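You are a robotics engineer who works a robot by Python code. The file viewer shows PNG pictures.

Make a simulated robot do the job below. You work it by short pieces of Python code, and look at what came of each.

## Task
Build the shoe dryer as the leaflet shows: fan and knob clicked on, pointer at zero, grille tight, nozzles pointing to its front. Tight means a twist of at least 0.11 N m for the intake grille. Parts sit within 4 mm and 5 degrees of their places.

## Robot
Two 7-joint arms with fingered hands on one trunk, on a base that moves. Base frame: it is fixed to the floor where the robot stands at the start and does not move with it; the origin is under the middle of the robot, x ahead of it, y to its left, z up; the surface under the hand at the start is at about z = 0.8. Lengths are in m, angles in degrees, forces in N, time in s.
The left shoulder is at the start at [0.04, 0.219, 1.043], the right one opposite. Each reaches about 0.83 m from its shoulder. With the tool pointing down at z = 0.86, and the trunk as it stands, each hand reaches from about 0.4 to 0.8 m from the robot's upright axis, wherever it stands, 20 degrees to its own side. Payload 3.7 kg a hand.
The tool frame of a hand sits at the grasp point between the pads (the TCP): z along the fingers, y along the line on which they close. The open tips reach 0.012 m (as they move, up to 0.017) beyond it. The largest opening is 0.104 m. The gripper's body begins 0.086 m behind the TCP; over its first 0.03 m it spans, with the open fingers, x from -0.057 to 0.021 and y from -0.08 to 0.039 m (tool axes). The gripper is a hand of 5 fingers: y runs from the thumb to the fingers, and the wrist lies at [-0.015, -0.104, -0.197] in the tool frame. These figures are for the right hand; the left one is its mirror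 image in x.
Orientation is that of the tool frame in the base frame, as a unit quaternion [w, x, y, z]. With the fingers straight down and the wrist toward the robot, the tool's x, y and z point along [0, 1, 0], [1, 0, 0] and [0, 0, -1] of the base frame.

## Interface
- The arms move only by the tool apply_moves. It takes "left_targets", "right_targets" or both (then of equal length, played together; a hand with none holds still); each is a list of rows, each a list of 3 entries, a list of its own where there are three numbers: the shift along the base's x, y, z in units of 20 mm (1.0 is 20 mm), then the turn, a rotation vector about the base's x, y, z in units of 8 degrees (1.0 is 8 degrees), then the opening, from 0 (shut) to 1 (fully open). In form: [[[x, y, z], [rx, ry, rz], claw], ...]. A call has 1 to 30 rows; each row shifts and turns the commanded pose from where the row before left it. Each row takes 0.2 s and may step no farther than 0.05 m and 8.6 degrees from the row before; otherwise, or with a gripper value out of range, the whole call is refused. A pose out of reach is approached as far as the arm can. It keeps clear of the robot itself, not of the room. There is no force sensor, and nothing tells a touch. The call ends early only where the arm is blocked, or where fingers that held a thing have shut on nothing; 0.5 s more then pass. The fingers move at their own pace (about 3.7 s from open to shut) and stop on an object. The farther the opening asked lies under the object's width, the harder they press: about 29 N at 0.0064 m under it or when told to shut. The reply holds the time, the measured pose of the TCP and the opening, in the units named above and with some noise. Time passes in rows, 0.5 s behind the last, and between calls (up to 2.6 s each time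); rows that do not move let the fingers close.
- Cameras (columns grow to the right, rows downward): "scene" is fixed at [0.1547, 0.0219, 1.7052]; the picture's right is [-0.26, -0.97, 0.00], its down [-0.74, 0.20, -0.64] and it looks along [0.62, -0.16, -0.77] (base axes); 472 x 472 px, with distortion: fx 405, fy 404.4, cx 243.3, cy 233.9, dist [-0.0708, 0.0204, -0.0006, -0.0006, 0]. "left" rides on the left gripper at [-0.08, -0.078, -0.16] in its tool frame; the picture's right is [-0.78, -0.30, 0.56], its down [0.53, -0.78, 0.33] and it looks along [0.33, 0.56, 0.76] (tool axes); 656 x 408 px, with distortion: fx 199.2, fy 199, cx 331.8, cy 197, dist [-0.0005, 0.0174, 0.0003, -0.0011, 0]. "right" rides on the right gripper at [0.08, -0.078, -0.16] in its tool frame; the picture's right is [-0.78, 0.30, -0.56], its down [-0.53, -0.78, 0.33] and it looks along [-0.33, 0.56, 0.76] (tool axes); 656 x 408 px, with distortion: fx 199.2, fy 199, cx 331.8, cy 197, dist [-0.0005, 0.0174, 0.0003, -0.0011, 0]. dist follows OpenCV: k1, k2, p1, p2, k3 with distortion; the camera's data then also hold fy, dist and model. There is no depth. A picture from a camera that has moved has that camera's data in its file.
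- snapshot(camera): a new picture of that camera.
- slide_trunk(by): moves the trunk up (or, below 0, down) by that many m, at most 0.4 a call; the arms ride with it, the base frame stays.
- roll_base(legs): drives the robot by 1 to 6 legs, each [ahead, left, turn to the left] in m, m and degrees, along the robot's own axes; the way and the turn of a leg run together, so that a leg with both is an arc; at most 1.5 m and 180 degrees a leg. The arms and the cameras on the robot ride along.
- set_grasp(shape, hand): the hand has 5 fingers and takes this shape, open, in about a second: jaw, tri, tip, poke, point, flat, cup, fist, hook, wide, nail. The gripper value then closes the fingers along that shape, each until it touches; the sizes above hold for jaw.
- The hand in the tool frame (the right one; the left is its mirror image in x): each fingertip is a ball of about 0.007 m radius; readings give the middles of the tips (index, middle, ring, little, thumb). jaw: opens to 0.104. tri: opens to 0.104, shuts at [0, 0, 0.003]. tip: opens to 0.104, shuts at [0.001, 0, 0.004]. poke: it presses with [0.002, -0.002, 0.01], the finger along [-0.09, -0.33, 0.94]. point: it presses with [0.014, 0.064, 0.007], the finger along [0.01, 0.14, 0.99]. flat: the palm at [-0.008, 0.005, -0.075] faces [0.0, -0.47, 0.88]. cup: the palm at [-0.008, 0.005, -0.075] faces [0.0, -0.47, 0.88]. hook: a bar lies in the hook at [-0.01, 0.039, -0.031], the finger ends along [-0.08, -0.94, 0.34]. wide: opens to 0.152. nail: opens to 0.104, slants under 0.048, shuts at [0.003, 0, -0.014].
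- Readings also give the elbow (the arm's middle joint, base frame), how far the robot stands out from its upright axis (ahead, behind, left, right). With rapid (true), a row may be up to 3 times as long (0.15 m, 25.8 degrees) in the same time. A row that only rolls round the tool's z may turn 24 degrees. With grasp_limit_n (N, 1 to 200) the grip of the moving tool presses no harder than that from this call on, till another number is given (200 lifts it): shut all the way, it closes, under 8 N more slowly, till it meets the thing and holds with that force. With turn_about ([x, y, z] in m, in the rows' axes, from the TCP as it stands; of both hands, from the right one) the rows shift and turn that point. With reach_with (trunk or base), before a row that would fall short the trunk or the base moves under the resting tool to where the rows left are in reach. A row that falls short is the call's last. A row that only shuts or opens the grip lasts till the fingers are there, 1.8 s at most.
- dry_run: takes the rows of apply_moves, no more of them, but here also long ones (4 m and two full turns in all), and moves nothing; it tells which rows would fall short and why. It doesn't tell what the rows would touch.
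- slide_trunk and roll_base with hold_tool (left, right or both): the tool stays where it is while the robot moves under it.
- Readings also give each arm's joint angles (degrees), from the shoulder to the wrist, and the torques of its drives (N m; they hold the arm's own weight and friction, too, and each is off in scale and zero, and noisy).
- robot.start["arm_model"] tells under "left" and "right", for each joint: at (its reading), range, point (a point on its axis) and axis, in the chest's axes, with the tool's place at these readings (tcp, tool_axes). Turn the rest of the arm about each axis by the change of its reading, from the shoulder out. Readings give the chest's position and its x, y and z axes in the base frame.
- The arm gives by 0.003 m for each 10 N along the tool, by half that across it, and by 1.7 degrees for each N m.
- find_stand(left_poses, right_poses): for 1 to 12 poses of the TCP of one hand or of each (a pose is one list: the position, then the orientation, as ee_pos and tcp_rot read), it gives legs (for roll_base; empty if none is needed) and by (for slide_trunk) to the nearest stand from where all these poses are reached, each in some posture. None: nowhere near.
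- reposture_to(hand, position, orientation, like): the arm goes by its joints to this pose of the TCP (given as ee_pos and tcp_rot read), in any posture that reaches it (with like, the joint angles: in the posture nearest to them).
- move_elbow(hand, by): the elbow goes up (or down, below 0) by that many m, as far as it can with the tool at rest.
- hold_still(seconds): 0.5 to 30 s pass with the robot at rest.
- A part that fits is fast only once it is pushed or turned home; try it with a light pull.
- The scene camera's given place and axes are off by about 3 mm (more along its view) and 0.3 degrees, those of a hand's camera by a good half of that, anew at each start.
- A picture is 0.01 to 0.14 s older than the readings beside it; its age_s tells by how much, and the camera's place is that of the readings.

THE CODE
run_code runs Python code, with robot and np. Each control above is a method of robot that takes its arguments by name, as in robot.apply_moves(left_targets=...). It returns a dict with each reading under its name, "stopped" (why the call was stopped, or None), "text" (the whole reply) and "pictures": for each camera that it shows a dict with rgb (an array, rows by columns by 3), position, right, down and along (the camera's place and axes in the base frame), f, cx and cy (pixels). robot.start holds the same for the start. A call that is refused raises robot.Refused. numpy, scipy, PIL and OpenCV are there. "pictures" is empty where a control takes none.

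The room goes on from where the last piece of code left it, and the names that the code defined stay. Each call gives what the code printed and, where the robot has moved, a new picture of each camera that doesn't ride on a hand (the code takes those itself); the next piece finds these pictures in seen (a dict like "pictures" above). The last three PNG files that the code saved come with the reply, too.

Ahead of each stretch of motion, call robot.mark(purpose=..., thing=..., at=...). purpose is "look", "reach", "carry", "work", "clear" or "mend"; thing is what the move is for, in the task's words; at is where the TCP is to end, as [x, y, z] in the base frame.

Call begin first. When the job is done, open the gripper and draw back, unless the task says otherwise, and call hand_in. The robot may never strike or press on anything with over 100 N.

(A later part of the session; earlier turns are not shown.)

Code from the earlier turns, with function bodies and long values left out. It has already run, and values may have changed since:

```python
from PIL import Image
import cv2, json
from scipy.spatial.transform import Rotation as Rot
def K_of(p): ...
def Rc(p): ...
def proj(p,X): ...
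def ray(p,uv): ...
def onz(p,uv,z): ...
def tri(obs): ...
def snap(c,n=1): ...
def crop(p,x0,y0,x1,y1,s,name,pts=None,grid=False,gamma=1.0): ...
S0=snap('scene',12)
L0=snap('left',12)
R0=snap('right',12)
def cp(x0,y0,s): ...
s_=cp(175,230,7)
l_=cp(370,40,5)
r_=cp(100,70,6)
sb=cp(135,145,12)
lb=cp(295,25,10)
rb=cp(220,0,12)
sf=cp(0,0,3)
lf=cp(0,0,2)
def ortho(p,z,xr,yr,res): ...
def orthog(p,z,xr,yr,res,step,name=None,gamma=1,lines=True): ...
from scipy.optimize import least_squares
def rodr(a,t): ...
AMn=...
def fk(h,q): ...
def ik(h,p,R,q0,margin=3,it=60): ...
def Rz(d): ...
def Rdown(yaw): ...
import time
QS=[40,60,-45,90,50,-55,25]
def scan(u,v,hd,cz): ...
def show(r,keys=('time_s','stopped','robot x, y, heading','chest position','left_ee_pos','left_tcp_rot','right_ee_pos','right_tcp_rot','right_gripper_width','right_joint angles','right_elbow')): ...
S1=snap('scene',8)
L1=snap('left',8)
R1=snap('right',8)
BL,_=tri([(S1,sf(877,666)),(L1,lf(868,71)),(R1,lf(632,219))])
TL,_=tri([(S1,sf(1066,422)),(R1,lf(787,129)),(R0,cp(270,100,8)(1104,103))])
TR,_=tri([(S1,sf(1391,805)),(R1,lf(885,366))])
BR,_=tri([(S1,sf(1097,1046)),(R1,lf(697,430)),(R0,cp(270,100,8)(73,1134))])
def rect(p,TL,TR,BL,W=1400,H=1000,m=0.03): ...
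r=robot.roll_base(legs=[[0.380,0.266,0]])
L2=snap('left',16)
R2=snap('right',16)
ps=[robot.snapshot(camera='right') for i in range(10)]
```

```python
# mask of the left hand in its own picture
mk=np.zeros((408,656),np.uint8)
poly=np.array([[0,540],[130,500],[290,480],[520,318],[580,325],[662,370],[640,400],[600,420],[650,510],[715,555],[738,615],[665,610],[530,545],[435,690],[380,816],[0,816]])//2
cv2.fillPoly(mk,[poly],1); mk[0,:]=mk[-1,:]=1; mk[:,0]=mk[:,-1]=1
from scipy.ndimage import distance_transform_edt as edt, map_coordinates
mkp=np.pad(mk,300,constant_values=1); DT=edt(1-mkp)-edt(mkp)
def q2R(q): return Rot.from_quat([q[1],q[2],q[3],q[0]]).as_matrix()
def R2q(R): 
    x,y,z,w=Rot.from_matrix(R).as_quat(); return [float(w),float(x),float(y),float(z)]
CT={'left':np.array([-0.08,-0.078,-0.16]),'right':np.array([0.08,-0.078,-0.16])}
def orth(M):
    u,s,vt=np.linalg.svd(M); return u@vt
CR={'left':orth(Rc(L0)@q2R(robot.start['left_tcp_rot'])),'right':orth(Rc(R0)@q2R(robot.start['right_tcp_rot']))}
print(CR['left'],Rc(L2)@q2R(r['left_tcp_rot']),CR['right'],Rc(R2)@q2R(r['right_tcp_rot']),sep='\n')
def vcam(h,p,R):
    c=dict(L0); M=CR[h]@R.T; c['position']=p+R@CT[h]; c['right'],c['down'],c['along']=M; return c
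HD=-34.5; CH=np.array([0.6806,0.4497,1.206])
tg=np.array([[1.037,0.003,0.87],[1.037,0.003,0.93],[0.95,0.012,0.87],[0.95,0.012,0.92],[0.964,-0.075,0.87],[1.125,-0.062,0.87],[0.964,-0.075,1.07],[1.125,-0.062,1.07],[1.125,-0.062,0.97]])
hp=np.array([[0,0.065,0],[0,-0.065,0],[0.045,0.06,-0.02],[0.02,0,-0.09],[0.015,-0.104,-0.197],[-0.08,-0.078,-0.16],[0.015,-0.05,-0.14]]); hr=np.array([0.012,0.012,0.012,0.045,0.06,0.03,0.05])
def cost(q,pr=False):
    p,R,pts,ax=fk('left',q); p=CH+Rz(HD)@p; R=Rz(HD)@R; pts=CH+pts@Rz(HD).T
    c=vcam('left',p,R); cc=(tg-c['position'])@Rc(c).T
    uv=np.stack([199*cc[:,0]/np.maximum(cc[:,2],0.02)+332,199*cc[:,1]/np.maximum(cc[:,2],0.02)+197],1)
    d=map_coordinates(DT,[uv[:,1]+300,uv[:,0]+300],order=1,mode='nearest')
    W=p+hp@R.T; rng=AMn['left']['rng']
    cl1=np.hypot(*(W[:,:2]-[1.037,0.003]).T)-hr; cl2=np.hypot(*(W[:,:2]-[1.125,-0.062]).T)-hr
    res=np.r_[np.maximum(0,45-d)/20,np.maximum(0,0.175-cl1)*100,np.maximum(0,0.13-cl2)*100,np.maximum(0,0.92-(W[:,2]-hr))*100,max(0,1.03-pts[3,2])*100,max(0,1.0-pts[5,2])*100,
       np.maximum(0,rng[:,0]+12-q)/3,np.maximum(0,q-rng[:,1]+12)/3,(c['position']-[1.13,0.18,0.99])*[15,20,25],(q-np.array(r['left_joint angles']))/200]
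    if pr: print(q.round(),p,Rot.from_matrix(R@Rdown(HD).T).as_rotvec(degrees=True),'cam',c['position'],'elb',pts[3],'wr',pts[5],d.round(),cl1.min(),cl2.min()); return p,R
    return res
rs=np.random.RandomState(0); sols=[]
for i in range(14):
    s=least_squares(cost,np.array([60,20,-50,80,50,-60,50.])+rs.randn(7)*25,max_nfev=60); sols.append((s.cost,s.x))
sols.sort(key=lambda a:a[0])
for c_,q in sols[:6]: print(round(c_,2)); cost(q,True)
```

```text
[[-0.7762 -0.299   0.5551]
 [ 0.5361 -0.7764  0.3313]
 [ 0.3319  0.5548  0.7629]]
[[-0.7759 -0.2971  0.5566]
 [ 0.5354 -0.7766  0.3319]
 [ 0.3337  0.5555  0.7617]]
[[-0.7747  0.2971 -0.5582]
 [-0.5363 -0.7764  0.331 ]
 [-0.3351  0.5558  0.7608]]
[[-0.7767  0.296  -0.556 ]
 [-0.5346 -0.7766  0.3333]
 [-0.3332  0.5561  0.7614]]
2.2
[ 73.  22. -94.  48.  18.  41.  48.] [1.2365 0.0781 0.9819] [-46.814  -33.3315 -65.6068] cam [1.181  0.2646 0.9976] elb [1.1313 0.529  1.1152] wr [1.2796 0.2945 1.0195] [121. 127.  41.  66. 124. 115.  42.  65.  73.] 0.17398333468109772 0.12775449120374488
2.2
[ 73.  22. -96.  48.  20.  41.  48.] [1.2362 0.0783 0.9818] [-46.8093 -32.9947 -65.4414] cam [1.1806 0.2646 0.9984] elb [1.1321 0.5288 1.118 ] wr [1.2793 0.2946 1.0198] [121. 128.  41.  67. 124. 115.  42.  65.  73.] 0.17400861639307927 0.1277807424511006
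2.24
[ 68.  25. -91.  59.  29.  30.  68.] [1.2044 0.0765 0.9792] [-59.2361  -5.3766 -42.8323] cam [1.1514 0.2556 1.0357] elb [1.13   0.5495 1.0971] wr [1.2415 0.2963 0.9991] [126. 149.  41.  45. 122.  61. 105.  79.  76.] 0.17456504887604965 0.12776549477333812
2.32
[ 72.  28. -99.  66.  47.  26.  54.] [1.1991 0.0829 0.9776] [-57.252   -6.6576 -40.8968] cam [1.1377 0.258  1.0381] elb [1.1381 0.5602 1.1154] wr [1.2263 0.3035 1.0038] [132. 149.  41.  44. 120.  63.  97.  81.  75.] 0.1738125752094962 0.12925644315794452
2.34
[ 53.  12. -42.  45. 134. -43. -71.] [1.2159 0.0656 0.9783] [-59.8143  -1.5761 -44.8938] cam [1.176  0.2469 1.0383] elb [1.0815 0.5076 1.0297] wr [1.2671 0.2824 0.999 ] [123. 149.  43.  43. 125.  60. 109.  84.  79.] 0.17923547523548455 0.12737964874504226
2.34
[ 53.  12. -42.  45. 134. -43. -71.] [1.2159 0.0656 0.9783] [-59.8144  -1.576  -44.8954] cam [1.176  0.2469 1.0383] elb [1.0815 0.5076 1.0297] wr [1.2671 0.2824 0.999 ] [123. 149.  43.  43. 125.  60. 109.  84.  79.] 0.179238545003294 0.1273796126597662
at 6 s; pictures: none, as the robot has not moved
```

```python
robot.mark(purpose='reach',thing='fan',at=[0.746,-0.024,0.93])
r=robot.slide_trunk(by=0.165,hold_tool='both'); print(r['stopped'])
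r=robot.set_grasp(shape='tip',hand='right')
print(r['text'])
def chest(r): return np.array(r['chest position']),np.array(r['chest axes']).T
def ikw(h,p,R,q0,rr=None,**k):
    c,A=chest(rr or r); return ik(h,A.T@(np.array(p)-c),A.T@R,q0,**k)
def fkw(h,q,rr=None):
    c,A=chest(rr or r); p,R,pts,ax=fk(h,q); return c+A@p,A@R,c+pts@A.T
qR,e=ikw('right',[0.746,-0.024,0.93],Rdown(-10),QS); print(qR,e)
q0=np.array(r['right_joint angles'])
for t in np.linspace(0,1,9):
    p,R,pts=fkw('right',q0+(qR-q0)*t); print(p,R[:,2],pts[3],pts[5])
qL=np.array([72,28,-99,66,47,26,54.]); q0=np.array(r['left_joint angles'])
for t in np.linspace(0,1,6):
    p,R,pts=fkw('left',q0+(qL-q0)*t); print('L',p,R[:,2],pts[3],pts[5])
```

```text
None
time_s: 10.2
left_ee_pos: [1.1304, 0.2472, 1.0668]
left_tcp_rot: [0.0, 0.885, 0.465, 0.001]
left_gripper_width: 0.1035
left_shape: jaw
left_fingertips: [[-0.0056, 0.0575, 0.0028], [0.0111, 0.0593, 0.0041], [0.028, 0.0607, 0.0003], [0.0433, 0.0569, -0.0197], [-0.001, -0.0591, 0.003]]
left_joint angles: [76.4, 30.5, -62.1, 114.4, 49.9, -103.3, 68.1]
left_joint torques: [15.41, 3.68, 5.99, 0.94, -0.65, 0.3, -0.36]
left_elbow: [1.1445, 0.5721, 1.1474]
right_ee_pos: [0.8145, -0.0224, 1.1462]
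right_tcp_rot: [0.0, 0.885, 0.465, 0.0]
right_gripper_width: 0.0976
right_shape: tip
right_fingertips: [[-0.0005, 0.0578, 0.0021], [-0.0089, -0.0036, -0.046], [-0.0264, -0.0076, -0.0524], [-0.036, -0.0091, -0.0562], [0.0001, -0.0584, 0.0022]]
right_joint angles: [3.3, 108.0, 19.5, 130.6, -88.3, 68.7, -131.4]
right_joint torques: [5.89, 7.72, 7.01, -2.92, -0.72, -0.63, -0.21]
right_elbow: [0.4312, -0.0035, 1.3092]
trunk travel left (down, up): [-0.445, 0.027]
robot x, y, heading: [0.6785, 0.4505, -34.5]
stands out: [0.563, 0.313, 0.436, 0.596]
chest position: [0.6808, 0.4493, 1.2047]
chest axes: [[0.8244, -0.5659, -0.0017], [0.5659, 0.8244, 0.0011], [0.0007, -0.0018, 1.0]]
[ 21.2302 109.1531 -52.3773 132.3087  69.454  -19.8512  19.4815] 0.00011305591635081482
[ 0.8148 -0.0204  1.1461] [-0.0006  0.0025 -1.    ] [ 0.4306 -0.0068  1.3105] [0.7204 0.0261 1.3436]
[0.8341 0.0567 1.1292] [ 0.166   0.5422 -0.8237] [ 0.4277 -0.0056  1.3089] [0.7205 0.0127 1.3169]
[0.8591 0.1016 1.1484] [ 0.4243  0.817  -0.3902] [ 0.4244 -0.0042  1.307 ] [0.7174 0.001  1.2894]
[0.8877 0.0977 1.1745] [0.73   0.6816 0.0484] [ 0.4209 -0.0027  1.305 ] [ 0.7111 -0.0087  1.2614]
[0.9074 0.052  1.1772] [0.9501 0.2152 0.2256] [ 0.4171 -0.001   1.3028] [ 0.7019 -0.0163  1.2333]
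[ 0.9038 -0.0092  1.141 ] [ 0.9503 -0.3094  0.0332] [0.4131 0.0009 1.3005] [ 0.69   -0.0215  1.2055]
[ 0.8703 -0.0539  1.0723] [ 0.701  -0.5846 -0.4085] [0.4089 0.003  1.298 ] [ 0.6756 -0.024   1.1784]
[ 0.8126 -0.06    0.9936] [ 0.318  -0.454  -0.8324] [0.4045 0.0054 1.2954] [ 0.659  -0.0238  1.1521]
[ 0.746  -0.024   0.9299] [ 0.      0.0003 -1.    ] [0.3999 0.008  1.2928] [ 0.6406 -0.0208  1.1272]
L [1.1305 0.2492 1.0672] [-0.0003  0.0006 -1.    ] [1.1481 0.5724 1.1478] [1.0529 0.3206 1.2646]
L [1.1389 0.174  1.0332] [-0.083  -0.1842 -0.9794] [1.1464 0.5695 1.1408] [1.089  0.2919 1.2167]
L [1.1527 0.1174 1.0063] [-0.1414 -0.3678 -0.9191] [1.1445 0.567  1.1338] [1.1245 0.2756 1.1621]
L [1.1706 0.0827 0.9871] [-0.1741 -0.5386 -0.8244] [1.1424 0.5649 1.1267] [1.1591 0.2727 1.1047]
L [1.1879 0.072  0.9754] [-0.1941 -0.6846 -0.7026] [1.1403 0.5633 1.1196] [1.1928 0.2833 1.0491]
L [1.1989 0.0855 0.9706] [-0.2239 -0.7952 -0.5634] [1.138  0.562  1.1127] [1.2255 0.3058 0.9993]
at 10 s; pictures: scene
```

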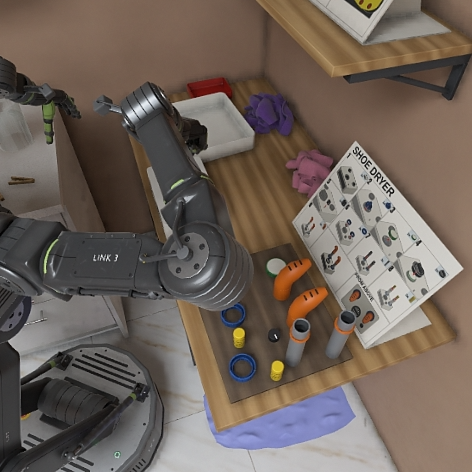

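```python
R2b=snap('right',6)
pL=np.array([1.198,0.084,0.985]); RL=Rot.from_rotvec([-57.25,-6.66,-40.9],degrees=True).as_matrix()@Rdown(HD)
robot.mark(purpose='reach',thing='shoe dryer base',at=pL.tolist())
r=robot.reposture_to(hand='left',position=pL.tolist(),orientation=R2q(RL),like=qL.tolist()); print(r['stopped'])
robot.mark(purpose='reach',thing='fan',at=[0.746,-0.024,0.91])
r=robot.reposture_to(hand='right',position=[0.746,-0.024,0.91],orientation=R2q(Rdown(-15)),like=[8,92,-42,130,45,-35,48])
print(r['text'])
L3=snap('left',12); R3=snap('right',12)
crop(L3,0,0,656,408,2,'b.png'); crop(R3,0,0,656,408,2,'c.png');
```

```text
None
time_s: 21.7
left_ee_pos: [1.1976, 0.0842, 0.9836]
left_tcp_rot: [0.439, 0.878, 0.085, -0.171]
left_gripper_width: 0.1037
left_shape: jaw
left_fingertips: [[-0.0056, 0.0575, 0.0028], [0.0111, 0.0593, 0.0041], [0.028, 0.0607, 0.0003], [0.0433, 0.0569, -0.0197], [-0.001, -0.0591, 0.003]]
left_joint angles: [71.7, 28.9, -96.3, 67.7, 44.4, 24.4, 55.4]
left_joint torques: [18.14, 4.12, 6.09, 0.53, 0.13, 1.08, -0.35]
left_elbow: [1.1399, 0.5691, 1.1157]
right_ee_pos: [0.7464, -0.0236, 0.9101]
right_tcp_rot: [-0.001, 0.793, 0.61, -0.001]
right_gripper_width: 0.0976
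right_shape: tip
right_fingertips: [[-0.0005, 0.0578, 0.0021], [-0.0088, -0.0036, -0.0467], [-0.0253, -0.0067, -0.0556], [-0.0358, -0.0088, -0.0619], [-0.0002, -0.0602, 0.0017]]
right_joint angles: [10.0, 108.2, -47.1, 132.9, 42.8, -19.1, 48.5]
right_joint torques: [5.19, 8.52, 5.48, 1.65, -0.35, 0.37, -0.14]
right_elbow: [0.4126, -0.0027, 1.2943]
trunk travel left (down, up): [-0.445, 0.027]
robot x, y, heading: [0.6785, 0.4505, -34.5]
stands out: [0.707, 0.31, 0.424, 0.598]
chest position: [0.6817, 0.449, 1.2077]
chest axes: [[0.8244, -0.5659, -0.0019], [0.5659, 0.8244, 0.0012], [0.0009, -0.0021, 1.0]]
at 24 s; pictures: scene, b.png, c.png
```

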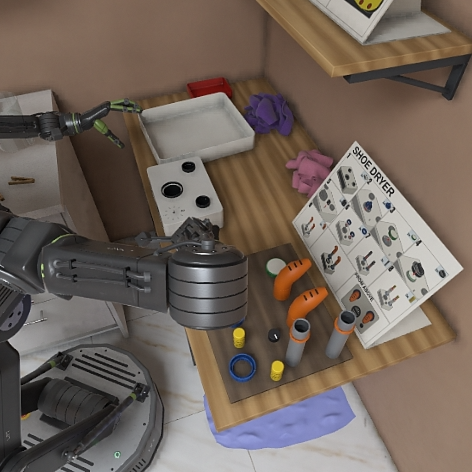

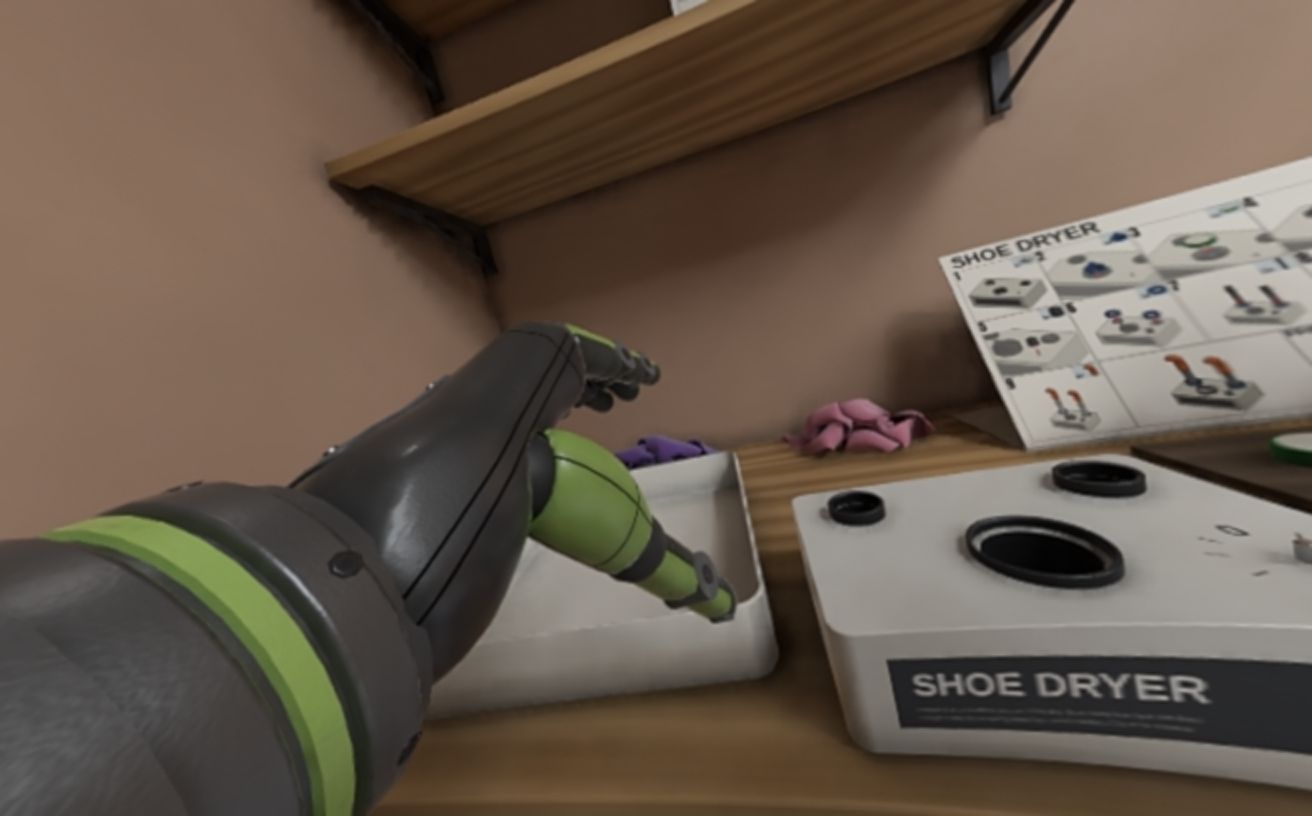

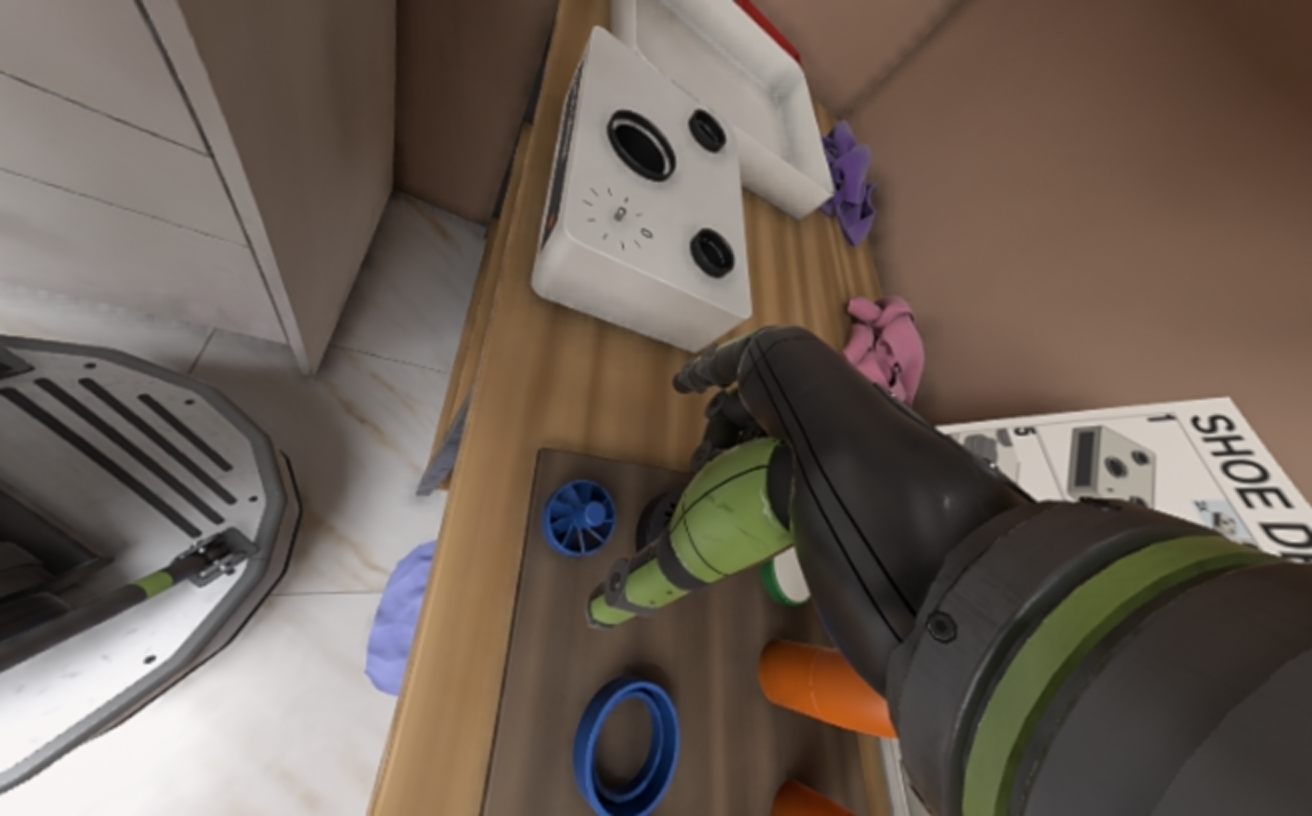

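```python
from scipy.ndimage import gaussian_filter
from scipy.optimize import least_squares
TH=np.linspace(0,2*np.pi,96,endpoint=False); CS=np.stack([np.cos(TH),np.sin(TH),0*TH],1)
V={'S0':S0,'L0':L0,'L1':L1,'L2':L2,'L3':L3,'R0':R0,'R1':R1,'R2':R2,'R2b':R2b,'R3':R3}
par=dict(zm=0.800,zb=0.868,wx=1.037,wy=0.003,wR=0.029,wh=0.006,wr=0.022,nx=0.964,ny=-0.075,fx=1.125,fy=-0.062,sR=0.018,sh=0.008,
 fanx=0.746,fany=-0.024,fanR=0.022,fanh=0.008,hubR=0.006,hubh=0.03,r1x=0.624,r1y=-0.079,r2x=0.486,r2y=-0.067,rR=0.030,rh=0.016,
 y1x=0.552,y1y=-0.076,y2x=0.454,y2y=-0.137,yR=0.0135,yh=0.052,flx=0.735,fly=-0.225,flR=0.027,flh=0.012,gx=0.742,gy=-0.109,gR=0.034,gh=0.014,kx=0.539,ky=-0.158,kR=0.014,kh=0.018,
 t1x=0.483,t1y=-0.186,t2x=0.479,t2y=-0.286,tR=0.018,th=0.16)
# name:(xkey,ykey,[(radius key, z keys)])
OBJ={'well':('wx','wy',[('wR',('zb',)),('wR',('zb','wh'))]),'sN':('nx','ny',[('sR',('zb',)),('sR',('zb','sh'))]),'sF':('fx','fy',[('sR',('zb',)),('sR',('zb','sh'))]),
'fan':('fanx','fany',[('fanR',('zm',)),('fanR',('zm','fanh'))]),'hub':('fanx','fany',[('hubR',('zm','hubh'))]),
'r1':('r1x','r1y',[('rR',('zm',)),('rR',('zm','rh'))]),'r2':('r2x','r2y',[('rR',('zm',)),('rR',('zm','rh'))]),
'y1':('y1x','y1y',[('yR',('zm',)),('yR',('zm','yh'))]),'y2':('y2x','y2y',[('yR',('zm',)),('yR',('zm','yh'))]),
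'fl':('flx','fly',[('flR',('zm',)),('flR',('zm','flh'))]),'g':('gx','gy',[('gR',('zm',)),('gR',('zm','gh'))]),'k':('kx','ky',[('kR',('zm',)),('kR',('zm','kh'))])}
def chan(p,kind):
    key='_'+kind
    if key not in p:
        f=p['rgbf']
        p[key]={'dark':-f.mean(2),'light':f.mean(2),'blue':f[...,2]-f[...,0],'yellow':f[...,1]-f[...,2],'green':f[...,1]-f[...,0],'orange':f[...,0]-f[...,1],'b':f[...,2],'grey':f[...,2]-f[...,0]}[kind]
    return p[key]
KIND=dict(well='dark',sN='dark',sF='dark',fan='blue',hub='b',r1='blue',r2='blue',y1='yellow',y2='yellow',fl='green',g='dark',k='dark')
mount={'S':np.zeros(6),'L':np.zeros(6),'R':np.zeros(6)}; dv={}
def corr(p,d):
    M=p.get('_M'); 
    if M is None: M=p['_M']=Rc(p)
    return (p['position']+d[:3]@M, Rot.from_rotvec(d[3:]).as_matrix().T@M, p)
def pj(c,X):
    pos,M,p=c; cc=(np.atleast_2d(X)-pos)@M.T
    x=cc[:,0]/cc[:,2]; y=cc[:,1]/cc[:,2]
    k1,k2,p1,p2,k3=p['dist']; r2=x*x+y*y; d=1+k1*r2+k2*r2*r2
    return np.stack([p['f']*(x*d+2*p1*x*y+p2*(r2+2*x*x))+p['cx'],p['fy']*(y*d+p1*(r2+2*y*y)+2*p2*x*y)+p['cy']],1)
def cam(n): return corr(V[n],mount[n[0]]+dv.get(n,0))
def pic(n):
    pos,M,p=cam(n); q={k:v for k,v in p.items() if k!='_M'}; q['position']=pos; q['right'],q['down'],q['along']=M; return q
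def opts(o,P):
    xk,yk,cs=OBJ[o]
    return np.concatenate([np.array([P[xk],P[yk],sum(P[z] for z in zs)])+P[rk]*CS for rk,zs in cs])
def hull_samples(uv,step=1.5):
    h=cv2.convexHull(uv.astype(np.float32),returnPoints=False).ravel(); H=uv[h]; H=np.r_[H,H[:1]]
    s=np.r_[0,np.cumsum(np.linalg.norm(np.diff(H,axis=0),axis=1))]; t=np.arange(0,s[-1],step)
    f=lambda t:np.stack([np.interp(t%s[-1],s,H[:,0]),np.interp(t%s[-1],s,H[:,1])],1)
    Pn=f(t); T=f(t+0.7)-f(t-0.7); T/=np.linalg.norm(T,axis=1,keepdims=True); N=np.stack([T[:,1],-T[:,0]],1)
    if np.mean(np.sum(N*(Pn-Pn.mean(0)),1))<0: N=-N
    return Pn,N
def edges(img,Pn,N,w,thr):
    ts=np.arange(-w-1,w+1.01,0.1); Q=Pn[:,None]+N[:,None]*ts[None,:,None]
    I=map_coordinates(img,[Q[...,1],Q[...,0]],order=3,mode='nearest')
    g=-(I[:,10:]-I[:,:-10]); tt=ts[5:-5]; g=gaussian_filter(g,(0,3)); k=g.argmax(1); gm=g.max(1)
    ok=(k>2)&(k<len(tt)-3)&(gm>thr)&(Pn[:,0]>3)&(Pn[:,0]<img.shape[1]-4)&(Pn[:,1]>3)&(Pn[:,1]<img.shape[0]-4)
    return (Pn+N*tt[k][:,None])[ok],N[ok]
SEE={'S0':'well sN sF fan hub r1 r2 y1 y2 fl g k','L0':'well sN sF fan hub r1 r2 y1 y2 fl g k','L1':'well sN sF fan hub r1 y1 fl g k','L2':'well sF','L3':'well sN sF',
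'R0':'well sN sF fan r1 r2 y1 y2 g','R1':'well sN fan r1 r2 y1 y2 g k','R2':'well sN sF fan hub r1 y1 k','R2b':'well sN sF fan hub r1 y1 k','R3':'well sN sF fan hub r1'}
E={}
def measure(w,names=None):
    for n in names or SEE:
        for o in SEE[n].split():
            Pn,N=hull_samples(pj(cam(n),opts(o,par)))
            E[n,o]=edges(chan(V[n],KIND[o]),Pn,N,w if o!='hub' else min(w,1.5),5 if KIND[o]!='dark' or o in('g','k') else 25)
PT={}  # point features: name -> {view: uv}
PX={}
def solve(sp=0.0004,sr=0.0012,pr=True):
    from scipy.sparse import lil_matrix
    ks=list(par); ms=['S','L','R']; vs=[n for n in V if n[0]!='S' and (n in SEE or any(n in o for o in PT.values()))]; ps=list(PT)
    for k in ps:
        if k not in PX: PX[k]=tri([(pic(n),uv) for n,uv in PT[k].items()])[0]
    x0=np.r_[[par[k] for k in ks],np.concatenate([mount[m] for m in ms]),np.concatenate([dv.get(n,np.zeros(6)) for n in vs]),np.array([PX[k] for k in ps]).ravel()]
    a=len(ks); b=a+18; c_=b+6*len(vs); p0=x0[:a].copy()
    EK=[k for k in E if len(E[k][0])>3 and k[0] in SEE and k[1] in SEE[k[0]].split()]
    def f(x,sep=False):
        P=dict(zip(ks,x[:a])); M={m:x[a+6*i:a+6*i+6] for i,m in enumerate(ms)}; D={n:x[b+6*i:b+6*i+6] for i,n in enumerate(vs)}
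        C={n:corr(V[n],M[n[0]]+D.get(n,0)) for n in vs+[n for n in V if n[0]=='S']}; O={o:opts(o,P) for o in OBJ}; out=[]
        for n,o in EK:
            e,N=E[n,o]; out.append(((pj(C[n],O[o])@N.T).max(0)-(e*N).sum(1))/0.3)
        for i,k in enumerate(ps):
            for n,uv in PT[k].items(): out.append(np.tile((pj(C[n],x[c_+3*i:c_+3*i+3])[0]-uv)/0.4,3))
        if sep: return out
        pri=np.r_[(x[:a]-p0)/0.02,M['S']/np.r_[[.004]*3,[.006]*3],M['L']/np.r_[[.002]*3,[.004]*3],M['R']/np.r_[[.002]*3,[.004]*3],(x[b:c_].reshape(-1,6)/np.r_[[sp]*3,[sr]*3]).ravel()]*3
        o=np.concatenate(out); o=np.sign(o)*np.sqrt(np.log1p(o*o))
        return np.r_[o,pri]
    outs=f(x0,True); S=lil_matrix((sum(map(len,outs))+c_,len(x0)),dtype=int); row=0; j=0
    def vcols(n): 
        i=ms.index(n[0]); cc=list(range(a+6*i,a+6*i+6))
        if n in vs: i=vs.index(n); cc+=list(range(b+6*i,b+6*i+6))
        return cc
    for n,o in EK:
        xk,yk,cs=OBJ[o]; kk={xk,yk}|{r_ for r_,_ in cs}|{z for _,zs in cs for z in zs}
        for cidx in vcols(n)+[ks.index(k) for k in kk]: S[row:row+len(outs[j]),cidx]=1
        row+=len(outs[j]); j+=1
    for i,k in enumerate(ps):
        for n in PT[k]:
            for cidx in vcols(n)+[c_+3*i,c_+3*i+1,c_+3*i+2]: S[row:row+6,cidx]=1
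            row+=6
    for i in range(c_): S[row+i,i]=1
    from scipy.optimize._numdiff import approx_derivative, group_columns
    S=S.tocsr(); grp=group_columns(S)
    s=least_squares(f,x0,jac=lambda x:approx_derivative(f,x,method='2-point',abs_step=1e-6,sparsity=(S,grp)).toarray(),x_scale=1e-3,max_nfev=25); x=s.x
    par.update(dict(zip(ks,x[:a])))
    for i,m in enumerate(ms): mount[m]=x[a+6*i:a+6*i+6]
    for i,n in enumerate(vs): dv[n]=x[b+6*i:b+6*i+6]
    for i,k in enumerate(ps): PX[k]=x[c_+3*i:c_+3*i+3]
    if pr:
        print('cost',s.cost,{k:round(float(v),4) for k,v in par.items()}); 
        for m in ms: print(m,mount[m][:3]*1000,np.degrees(mount[m][3:]))
        for n in vs: print(n,(dv[n][:3]*1000).round(2),np.degrees(dv[n][3:]).round(3))
        print({f'{n}.{o}':(len(v),round(float(np.median(abs(v))*.3),2)) for (n,o),v in zip(EK,f(x,True))})
def overlay(n,box,s,name,objs=None,gamma=0.7,extra=None):
    pts=[hull_samples(pj(cam(n),opts(o,par)),1.0)[0] for o in (objs if objs is not None else SEE[n]).split()]
    if extra is not None: pts+= [pj(cam(n),e) for e in extra]
    crop(V[n],*box,s,name,pts=np.concatenate(pts) if pts else None,grid=10 if s>7 else 20,gamma=gamma)
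t0=time.time()
for w in(3,2.5,1.5): measure(w); solve(pr=w==1.5)
print(time.time()-t0)
overlay('L0',(370,40,656,280),5,'a.png'); overlay('R3',(250,40,390,290),5,'b.png'); overlay('L3',(400,215,656,310),6,'c.png')
```

```text
cost 797.8347977911 {'zm': 0.806, 'zb': 0.8702, 'wx': 1.0252, 'wy': -0.0013, 'wR': 0.0314, 'wh': 0.0047, 'wr': 0.022, 'nx': 0.9531, 'ny': -0.0778, 'fx': 1.1086, 'fy': -0.064, 'sR': 0.0201, 'sh': 0.0085, 'fanx': 0.7364, 'fany': -0.0286, 'fanR': 0.0236, 'fanh': 0.0101, 'hubR': 0.0071, 'hubh': 0.0287, 'r1x': 0.6198, 'r1y': -0.0813, 'r2x': 0.4862, 'r2y': -0.0696, 'rR': 0.0299, 'rh': 0.017, 'y1x': 0.5485, 'y1y': -0.0783, 'y2x': 0.4528, 'y2y': -0.1384, 'yR': 0.0126, 'yh': 0.0541, 'flx': 0.727, 'fly': -0.2258, 'flR': 0.0282, 'flh': 0.0142, 'gx': 0.7346, 'gy': -0.1101, 'gR': 0.0355, 'gh': 0.017, 'kx': 0.5427, 'ky': -0.1615, 'kR': 0.014, 'kh': 0.0113, 't1x': 0.483, 't1y': -0.186, 't2x': 0.479, 't2y': -0.286, 'tR': 0.018, 'th': 0.16}
S [ 1.4927 -0.8197  9.5771] [-0.3186  0.2133 -0.2384]
L [ 3.7243 -0.1693  3.467 ] [ 0.0064  0.1604 -0.0304]
R [ 0.2048 -3.1958  3.9761] [-0.2133 -0.2489  0.0163]
L0 [0.2  0.32 0.01] [-0.063  0.046  0.031]
L1 [-0.16 -0.16 -0.02] [ 0.056 -0.026 -0.016]
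L2 [0.01 0.26 0.1 ] [-0.048 -0.014  0.038]
L3 [ 0.11 -0.42  0.04] [ 0.055  0.008 -0.056]
R0 [ 0.07 -0.14  0.08] [0.009 0.036 0.025]
R1 [-0.05  0.34 -0.09] [-0.066 -0.027 -0.041]
R2 [-0.04 -0.3   0.14] [ 0.085 -0.004  0.023]
R2b [-0.01 -0.12 -0.33] [-0.011 -0.026  0.024]
R3 [0.05 0.08 0.36] [-0.037 -0.001 -0.03 ]
{'S0.well': (41, 0.09), 'S0.sN': (29, 0.11), 'S0.sF': (26, 0.11), 'S0.fan': (38, 0.12), 'S0.hub': (11, 0.15), 'S0.r1': (51, 0.1), 'S0.r2': (59, 0.13), 'S0.y1': (36, 0.11), 'S0.y2': (37, 0.17), 'S0.fl': (34, 0.12), 'S0.g': (55, 0.11), 'S0.k': (20, 0.11), 'L0.well': (38, 0.1), 'L0.sN': (31, 0.12), 'L0.sF': (27, 0.13), 'L0.fan': (41, 0.19), 'L0.hub': (12, 0.25), 'L0.r1': (63, 0.13), 'L0.r2': (92, 0.08), 'L0.y1': (49, 0.14), 'L0.y2': (78, 0.15), 'L0.fl': (54, 0.13), 'L0.g': (70, 0.09), 'L0.k': (29, 0.28), 'L1.well': (40, 0.11), 'L1.sN': (31, 0.1), 'L1.sF': (25, 0.16), 'L1.fan': (49, 0.11), 'L1.hub': (14, 0.22), 'L1.r1': (90, 0.08), 'L1.y1': (93, 0.11), 'L1.fl': (62, 0.17), 'L1.g': (76, 0.1), 'L1.k': (44, 0.12), 'L2.well': (54, 0.6), 'L2.sF': (32, 0.63), 'L3.well': (31, 0.21), 'R0.well': (41, 0.09), 'R0.sN': (28, 0.11), 'R0.sF': (25, 0.1), 'R0.fan': (40, 0.14), 'R0.r1': (57, 0.11), 'R0.r2': (63, 0.12), 'R0.y1': (44, 0.2), 'R0.y2': (41, 0.04), 'R0.g': (54, 0.18), 'R1.well': (48, 0.1), 'R1.sN': (32, 0.11), 'R1.fan': (39, 0.11), 'R1.r1': (49, 0.11), 'R1.r2': (54, 0.09), 'R1.y1': (34, 0.12), 'R1.y2': (33, 0.15), 'R1.g': (51, 0.12), 'R1.k': (19, 0.18), 'R2.well': (61, 0.08), 'R2.sN': (37, 0.09), 'R2.sF': (35, 0.07), 'R2.fan': (51, 0.11), 'R2.hub': (16, 0.1), 'R2.r1': (59, 0.09), 'R2.y1': (31, 0.21), 'R2.k': (22, 0.17), 'R2b.well': (61, 0.12), 'R2b.sN': (37, 0.09), 'R2b.sF': (35, 0.05), 'R2b.fan': (51, 0.11), 'R2b.hub': (15, 0.14), 'R2b.r1': (60, 0.12), 'R2b.y1': (30, 0.13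), 'R2b.k': (22, 0.24), 'R3.well': (71, 0.16), 'R3.sN': (47, 0.13), 'R3.sF': (40, 0.1), 'R3.fan': (73, 0.1), 'R3.hub': (24, 0.13), 'R3.r1': (76, 0.09)}
8.48389983177185
at 24 s; pictures: a.png, b.png, c.png
```

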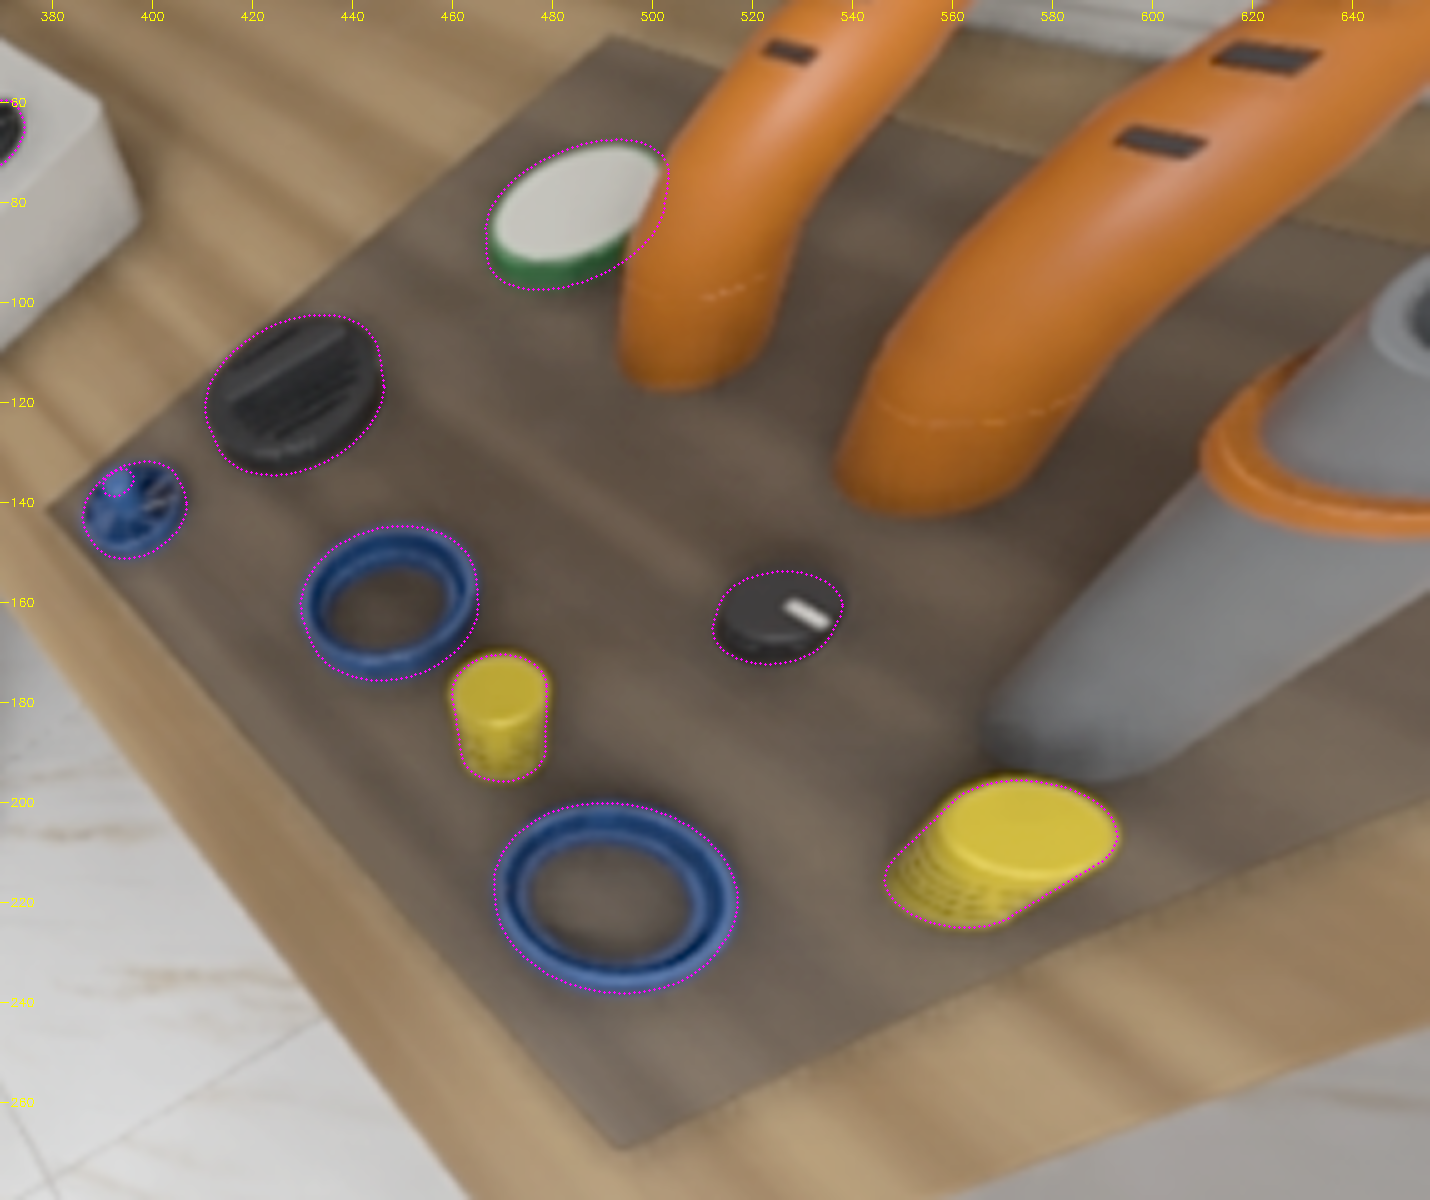

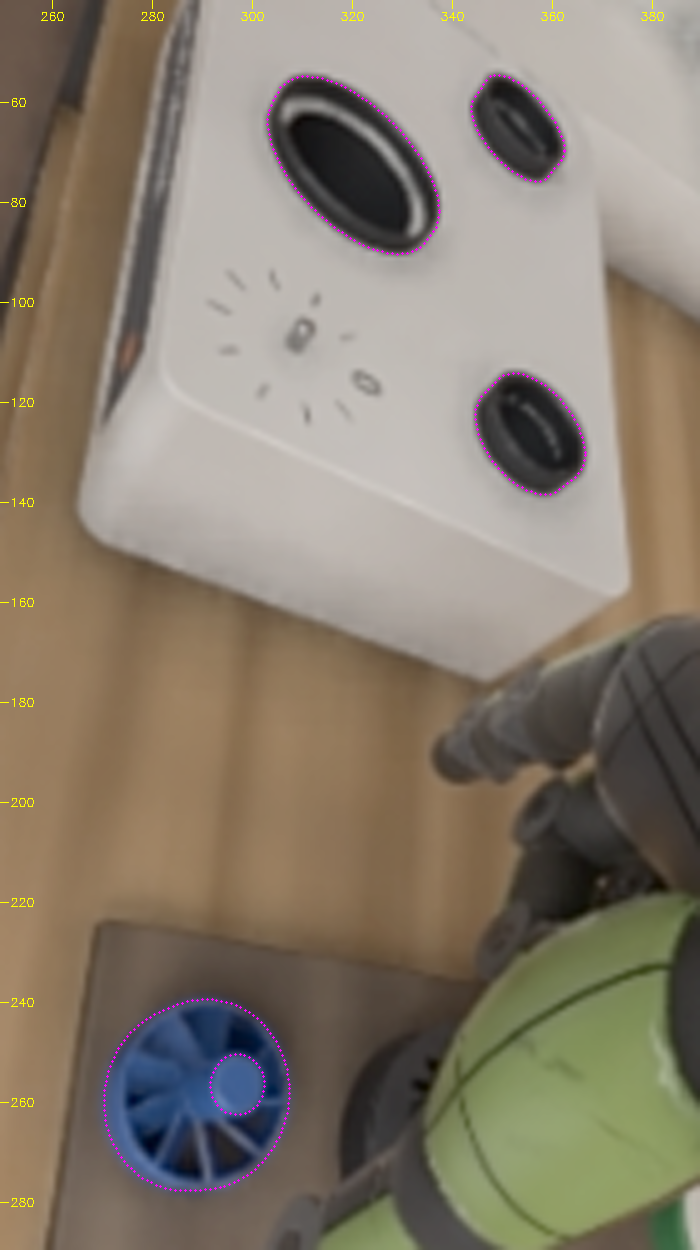

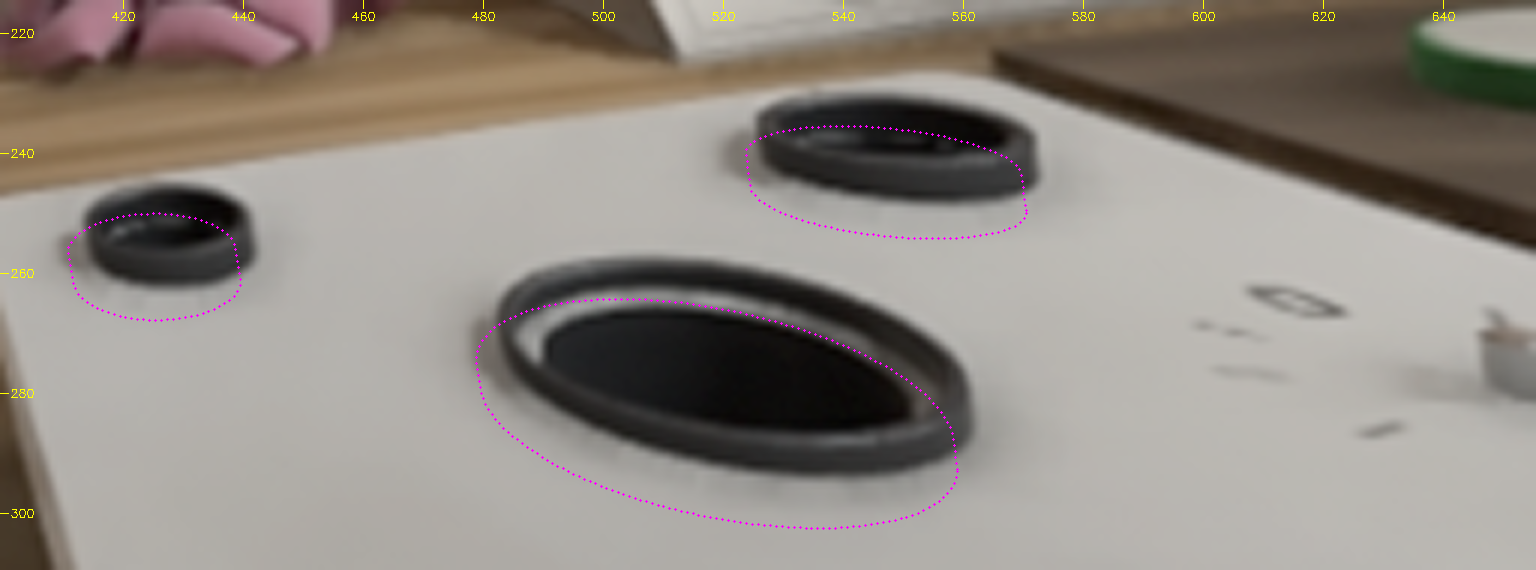

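```python
def best_shift(img,Pn,N,rng):
    sm=gaussian_filter(img,0.7); best=None
    for dx in np.arange(-rng,rng+.1,1):
        for dy in np.arange(-rng,rng+.1,1):
            A=Pn+[dx,dy]-N; B=Pn+[dx,dy]+N
            s=np.sum(map_coordinates(sm,A.T[::-1],order=1,mode='nearest')-map_coordinates(sm,B.T[::-1],order=1,mode='nearest'))
            if best is None or s>best[0]: best=(s,np.array([dx,dy]))
    return best[1]
def measure(w,names=None,rng=0):
    for n in names or SEE:
        for o in SEE[n].split():
            Pn,N=hull_samples(pj(cam(n),opts(o,par))); img=chan(V[n],KIND[o])
            if rng and o!='hub': Pn=Pn+best_shift(img,Pn,N,rng)
            E[n,o]=edges(img,Pn,N,w if o!='hub' else min(w,1.5),5 if KIND[o]!='dark' or o in('g','k') else 25)
r3=cp(250,40,5); l3=cp(400,215,6); r2b=cp(190,105,9); r2c=cp(225,260,7); l2a=cp(460,65,7); l1b=cp(280,60,7); l1c=cp(410,20,6)
PT.update({'zero':{'S0':sb(573,789),'L0':lb(570,626),'R0':rb(464,532),'R2':r2b(516,887),'R3':r3(367,383),'L3':l3(1296,301),'L1':l1b(497,390)},
'brass':{'L2':l2a(604,565),'R2':r2b(396,597)},
'matFL':{'S0':s_(85,299),'L0':l_(46,511),'R0':r_(699,63),'R2':r2c(66,180),'R3':r3(100,920)},
'leafTL':{'S0':cp(285,130,6)(424,62),'R0':cp(270,100,8)(1105,102),'R1':lf(787,128.5),'L3':lf(938,257),'R3':lf(1229,396.5)}})
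measure(2.5,['L2','L3'],9); solve(pr=False)
for w in(2,1.5): measure(w); solve(pr=w==1.5)
print(PX)
for k in PT: print(k,{n:(pj(cam(n),PX[k])[0]-uv).round(1).tolist() for n,uv in PT[k].items()})
overlay('L2',(460,65,656,205),7,'a.png'); overlay('R3',(250,40,390,290),5,'b.png'); overlay('L3',(400,215,656,310),6,'c.png')
```

```text
cost 705.8110169292925 {'zm': 0.811, 'zb': 0.8767, 'wx': 1.0215, 'wy': -0.0003, 'wR': 0.0311, 'wh': 0.0059, 'wr': 0.022, 'nx': 0.9503, 'ny': -0.0765, 'fx': 1.1051, 'fy': -0.0628, 'sR': 0.0202, 'sh': 0.0088, 'fanx': 0.7348, 'fany': -0.0279, 'fanR': 0.0234, 'fanh': 0.0108, 'hubR': 0.0071, 'hubh': 0.0289, 'r1x': 0.6185, 'r1y': -0.0805, 'r2x': 0.485, 'r2y': -0.0689, 'rR': 0.0298, 'rh': 0.0171, 'y1x': 0.5473, 'y1y': -0.0776, 'y2x': 0.4517, 'y2y': -0.1376, 'yR': 0.0126, 'yh': 0.0536, 'flx': 0.7257, 'fly': -0.225, 'flR': 0.0282, 'flh': 0.0145, 'gx': 0.7333, 'gy': -0.1093, 'gR': 0.0354, 'gh': 0.0174, 'kx': 0.5414, 'ky': -0.1608, 'kR': 0.0141, 'kh': 0.0165, 't1x': 0.483, 't1y': -0.186, 't2x': 0.479, 't2y': -0.286, 'tR': 0.018, 'th': 0.16}
S [ 0.8259 -0.8686  5.9814] [-0.2166  0.2165 -0.2883]
L [ 1.5666  0.5031 -0.4486] [ 0.0989  0.1059 -0.0663]
R [ 1.842  -2.7049 -0.3258] [-0.1152 -0.1851  0.0356]
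L0 [ 0.14  0.27 -0.06] [-0.056  0.038 -0.   ]
L1 [ 0.04 -0.33 -0.19] [ 0.108  0.018 -0.01 ]
L2 [-0.05  0.08  0.24] [-0.037 -0.04   0.01 ]
L3 [-0.06 -0.   -0.  ] [-0.006 -0.007 -0.006]
R0 [-0.06 -0.36  0.07] [ 0.062 -0.019  0.026]
R1 [-0.05  0.36 -0.11] [-0.059 -0.026 -0.034]
R2 [-0.02 -0.05  0.25] [0.036 0.014 0.004]
R2b [-0.    0.11 -0.23] [-0.062 -0.009  0.006]
R3 [ 0.21 -0.16  0.  ] [0.012 0.023 0.002]
{'S0.well': (41, 0.1), 'S0.sN': (30, 0.09), 'S0.sF': (27, 0.1), 'S0.fan': (39, 0.11), 'S0.hub': (11, 0.19), 'S0.r1': (51, 0.1), 'S0.r2': (59, 0.1), 'S0.y1': (36, 0.1), 'S0.y2': (37, 0.1), 'S0.fl': (33, 0.1), 'S0.g': (55, 0.1), 'S0.k': (22, 0.07), 'L0.well': (39, 0.1), 'L0.sN': (32, 0.19), 'L0.sF': (27, 0.19), 'L0.fan': (42, 0.2), 'L0.hub': (12, 0.2), 'L0.r1': (63, 0.11), 'L0.r2': (92, 0.09), 'L0.y1': (49, 0.1), 'L0.y2': (78, 0.11), 'L0.fl': (53, 0.11), 'L0.g': (71, 0.1), 'L0.k': (36, 0.21), 'L1.well': (40, 0.15), 'L1.sN': (32, 0.2), 'L1.sF': (26, 0.22), 'L1.fan': (49, 0.1), 'L1.hub': (15, 0.11), 'L1.r1': (89, 0.1), 'L1.y1': (93, 0.11), 'L1.fl': (62, 0.12), 'L1.g': (76, 0.1), 'L1.k': (67, 0.13), 'L2.well': (116, 0.1), 'L2.sF': (60, 0.1), 'L3.well': (124, 0.1), 'L3.sN': (75, 0.1), 'L3.sF': (51, 0.1), 'R0.well': (41, 0.11), 'R0.sN': (28, 0.2), 'R0.sF': (25, 0.2), 'R0.fan': (41, 0.11), 'R0.r1': (57, 0.11), 'R0.r2': (63, 0.19), 'R0.y1': (44, 0.19), 'R0.y2': (41, 0.1), 'R0.g': (54, 0.15), 'R1.well': (47, 0.1), 'R1.sN': (32, 0.11), 'R1.fan': (40, 0.1), 'R1.r1': (49, 0.11), 'R1.r2': (54, 0.1), 'R1.y1': (34, 0.1), 'R1.y2': (33, 0.11), 'R1.g': (51, 0.11), 'R1.k': (23, 0.1), 'R2.well': (62, 0.1), 'R2.sN': (38, 0.1), 'R2.sF': (36, 0.1), 'R2.fan': (53, 0.11), 'R2.hub': (16, 0.14), 'R2.r1': (62, 0.11), 'R2.y1': (30, 0.19), 'R2.k': (32, 0.18), 'R2b.well': (62, 0.09), 'R2b.sN': (38, 0.11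), 'R2b.sF': (36, 0.1), 'R2b.fan': (53, 0.11), 'R2b.hub': (15, 0.11), 'R2b.r1': (61, 0.1), 'R2b.y1': (30, 0.15), 'R2b.k': (32, 0.18), 'R3.well': (72, 0.1), 'R3.sN': (48, 0.11), 'R3.sF': (41, 0.01), 'R3.fan': (80, 0.11), 'R3.hub': (23, 0.1), 'R3.r1': (109, 0.1)}
{'zero': array([ 0.9353, -0.0169,  0.8765]), 'brass': array([1.0215, 0.0003, 0.8535]), 'matFL': array([0.7755, 0.0057, 0.8079]), 'leafTL': array([ 0.8885, -0.4715,  1.0666])}
zero {'S0': [0.1, -0.1], 'L0': [-0.0, 0.2], 'R0': [-0.1, -0.1], 'R2': [0.1, 0.2], 'R3': [0.0, -0.0], 'L3': [-0.0, 0.1], 'L1': [-0.1, -0.2]}
brass {'L2': [0.0, 0.0], 'R2': [0.0, -0.0]}
matFL {'S0': [0.0, 0.1], 'L0': [-0.2, -0.1], 'R0': [-0.3, 0.1], 'R2': [0.3, -0.2], 'R3': [-0.0, 0.0]}
leafTL {'S0': [-0.1, -0.2], 'R0': [-0.2, 0.4], 'R1': [0.5, -0.2], 'L3': [0.0, -0.1], 'R3': [-0.0, 0.1]}
at 24 s; pictures: a.png, b.png, c.png
```

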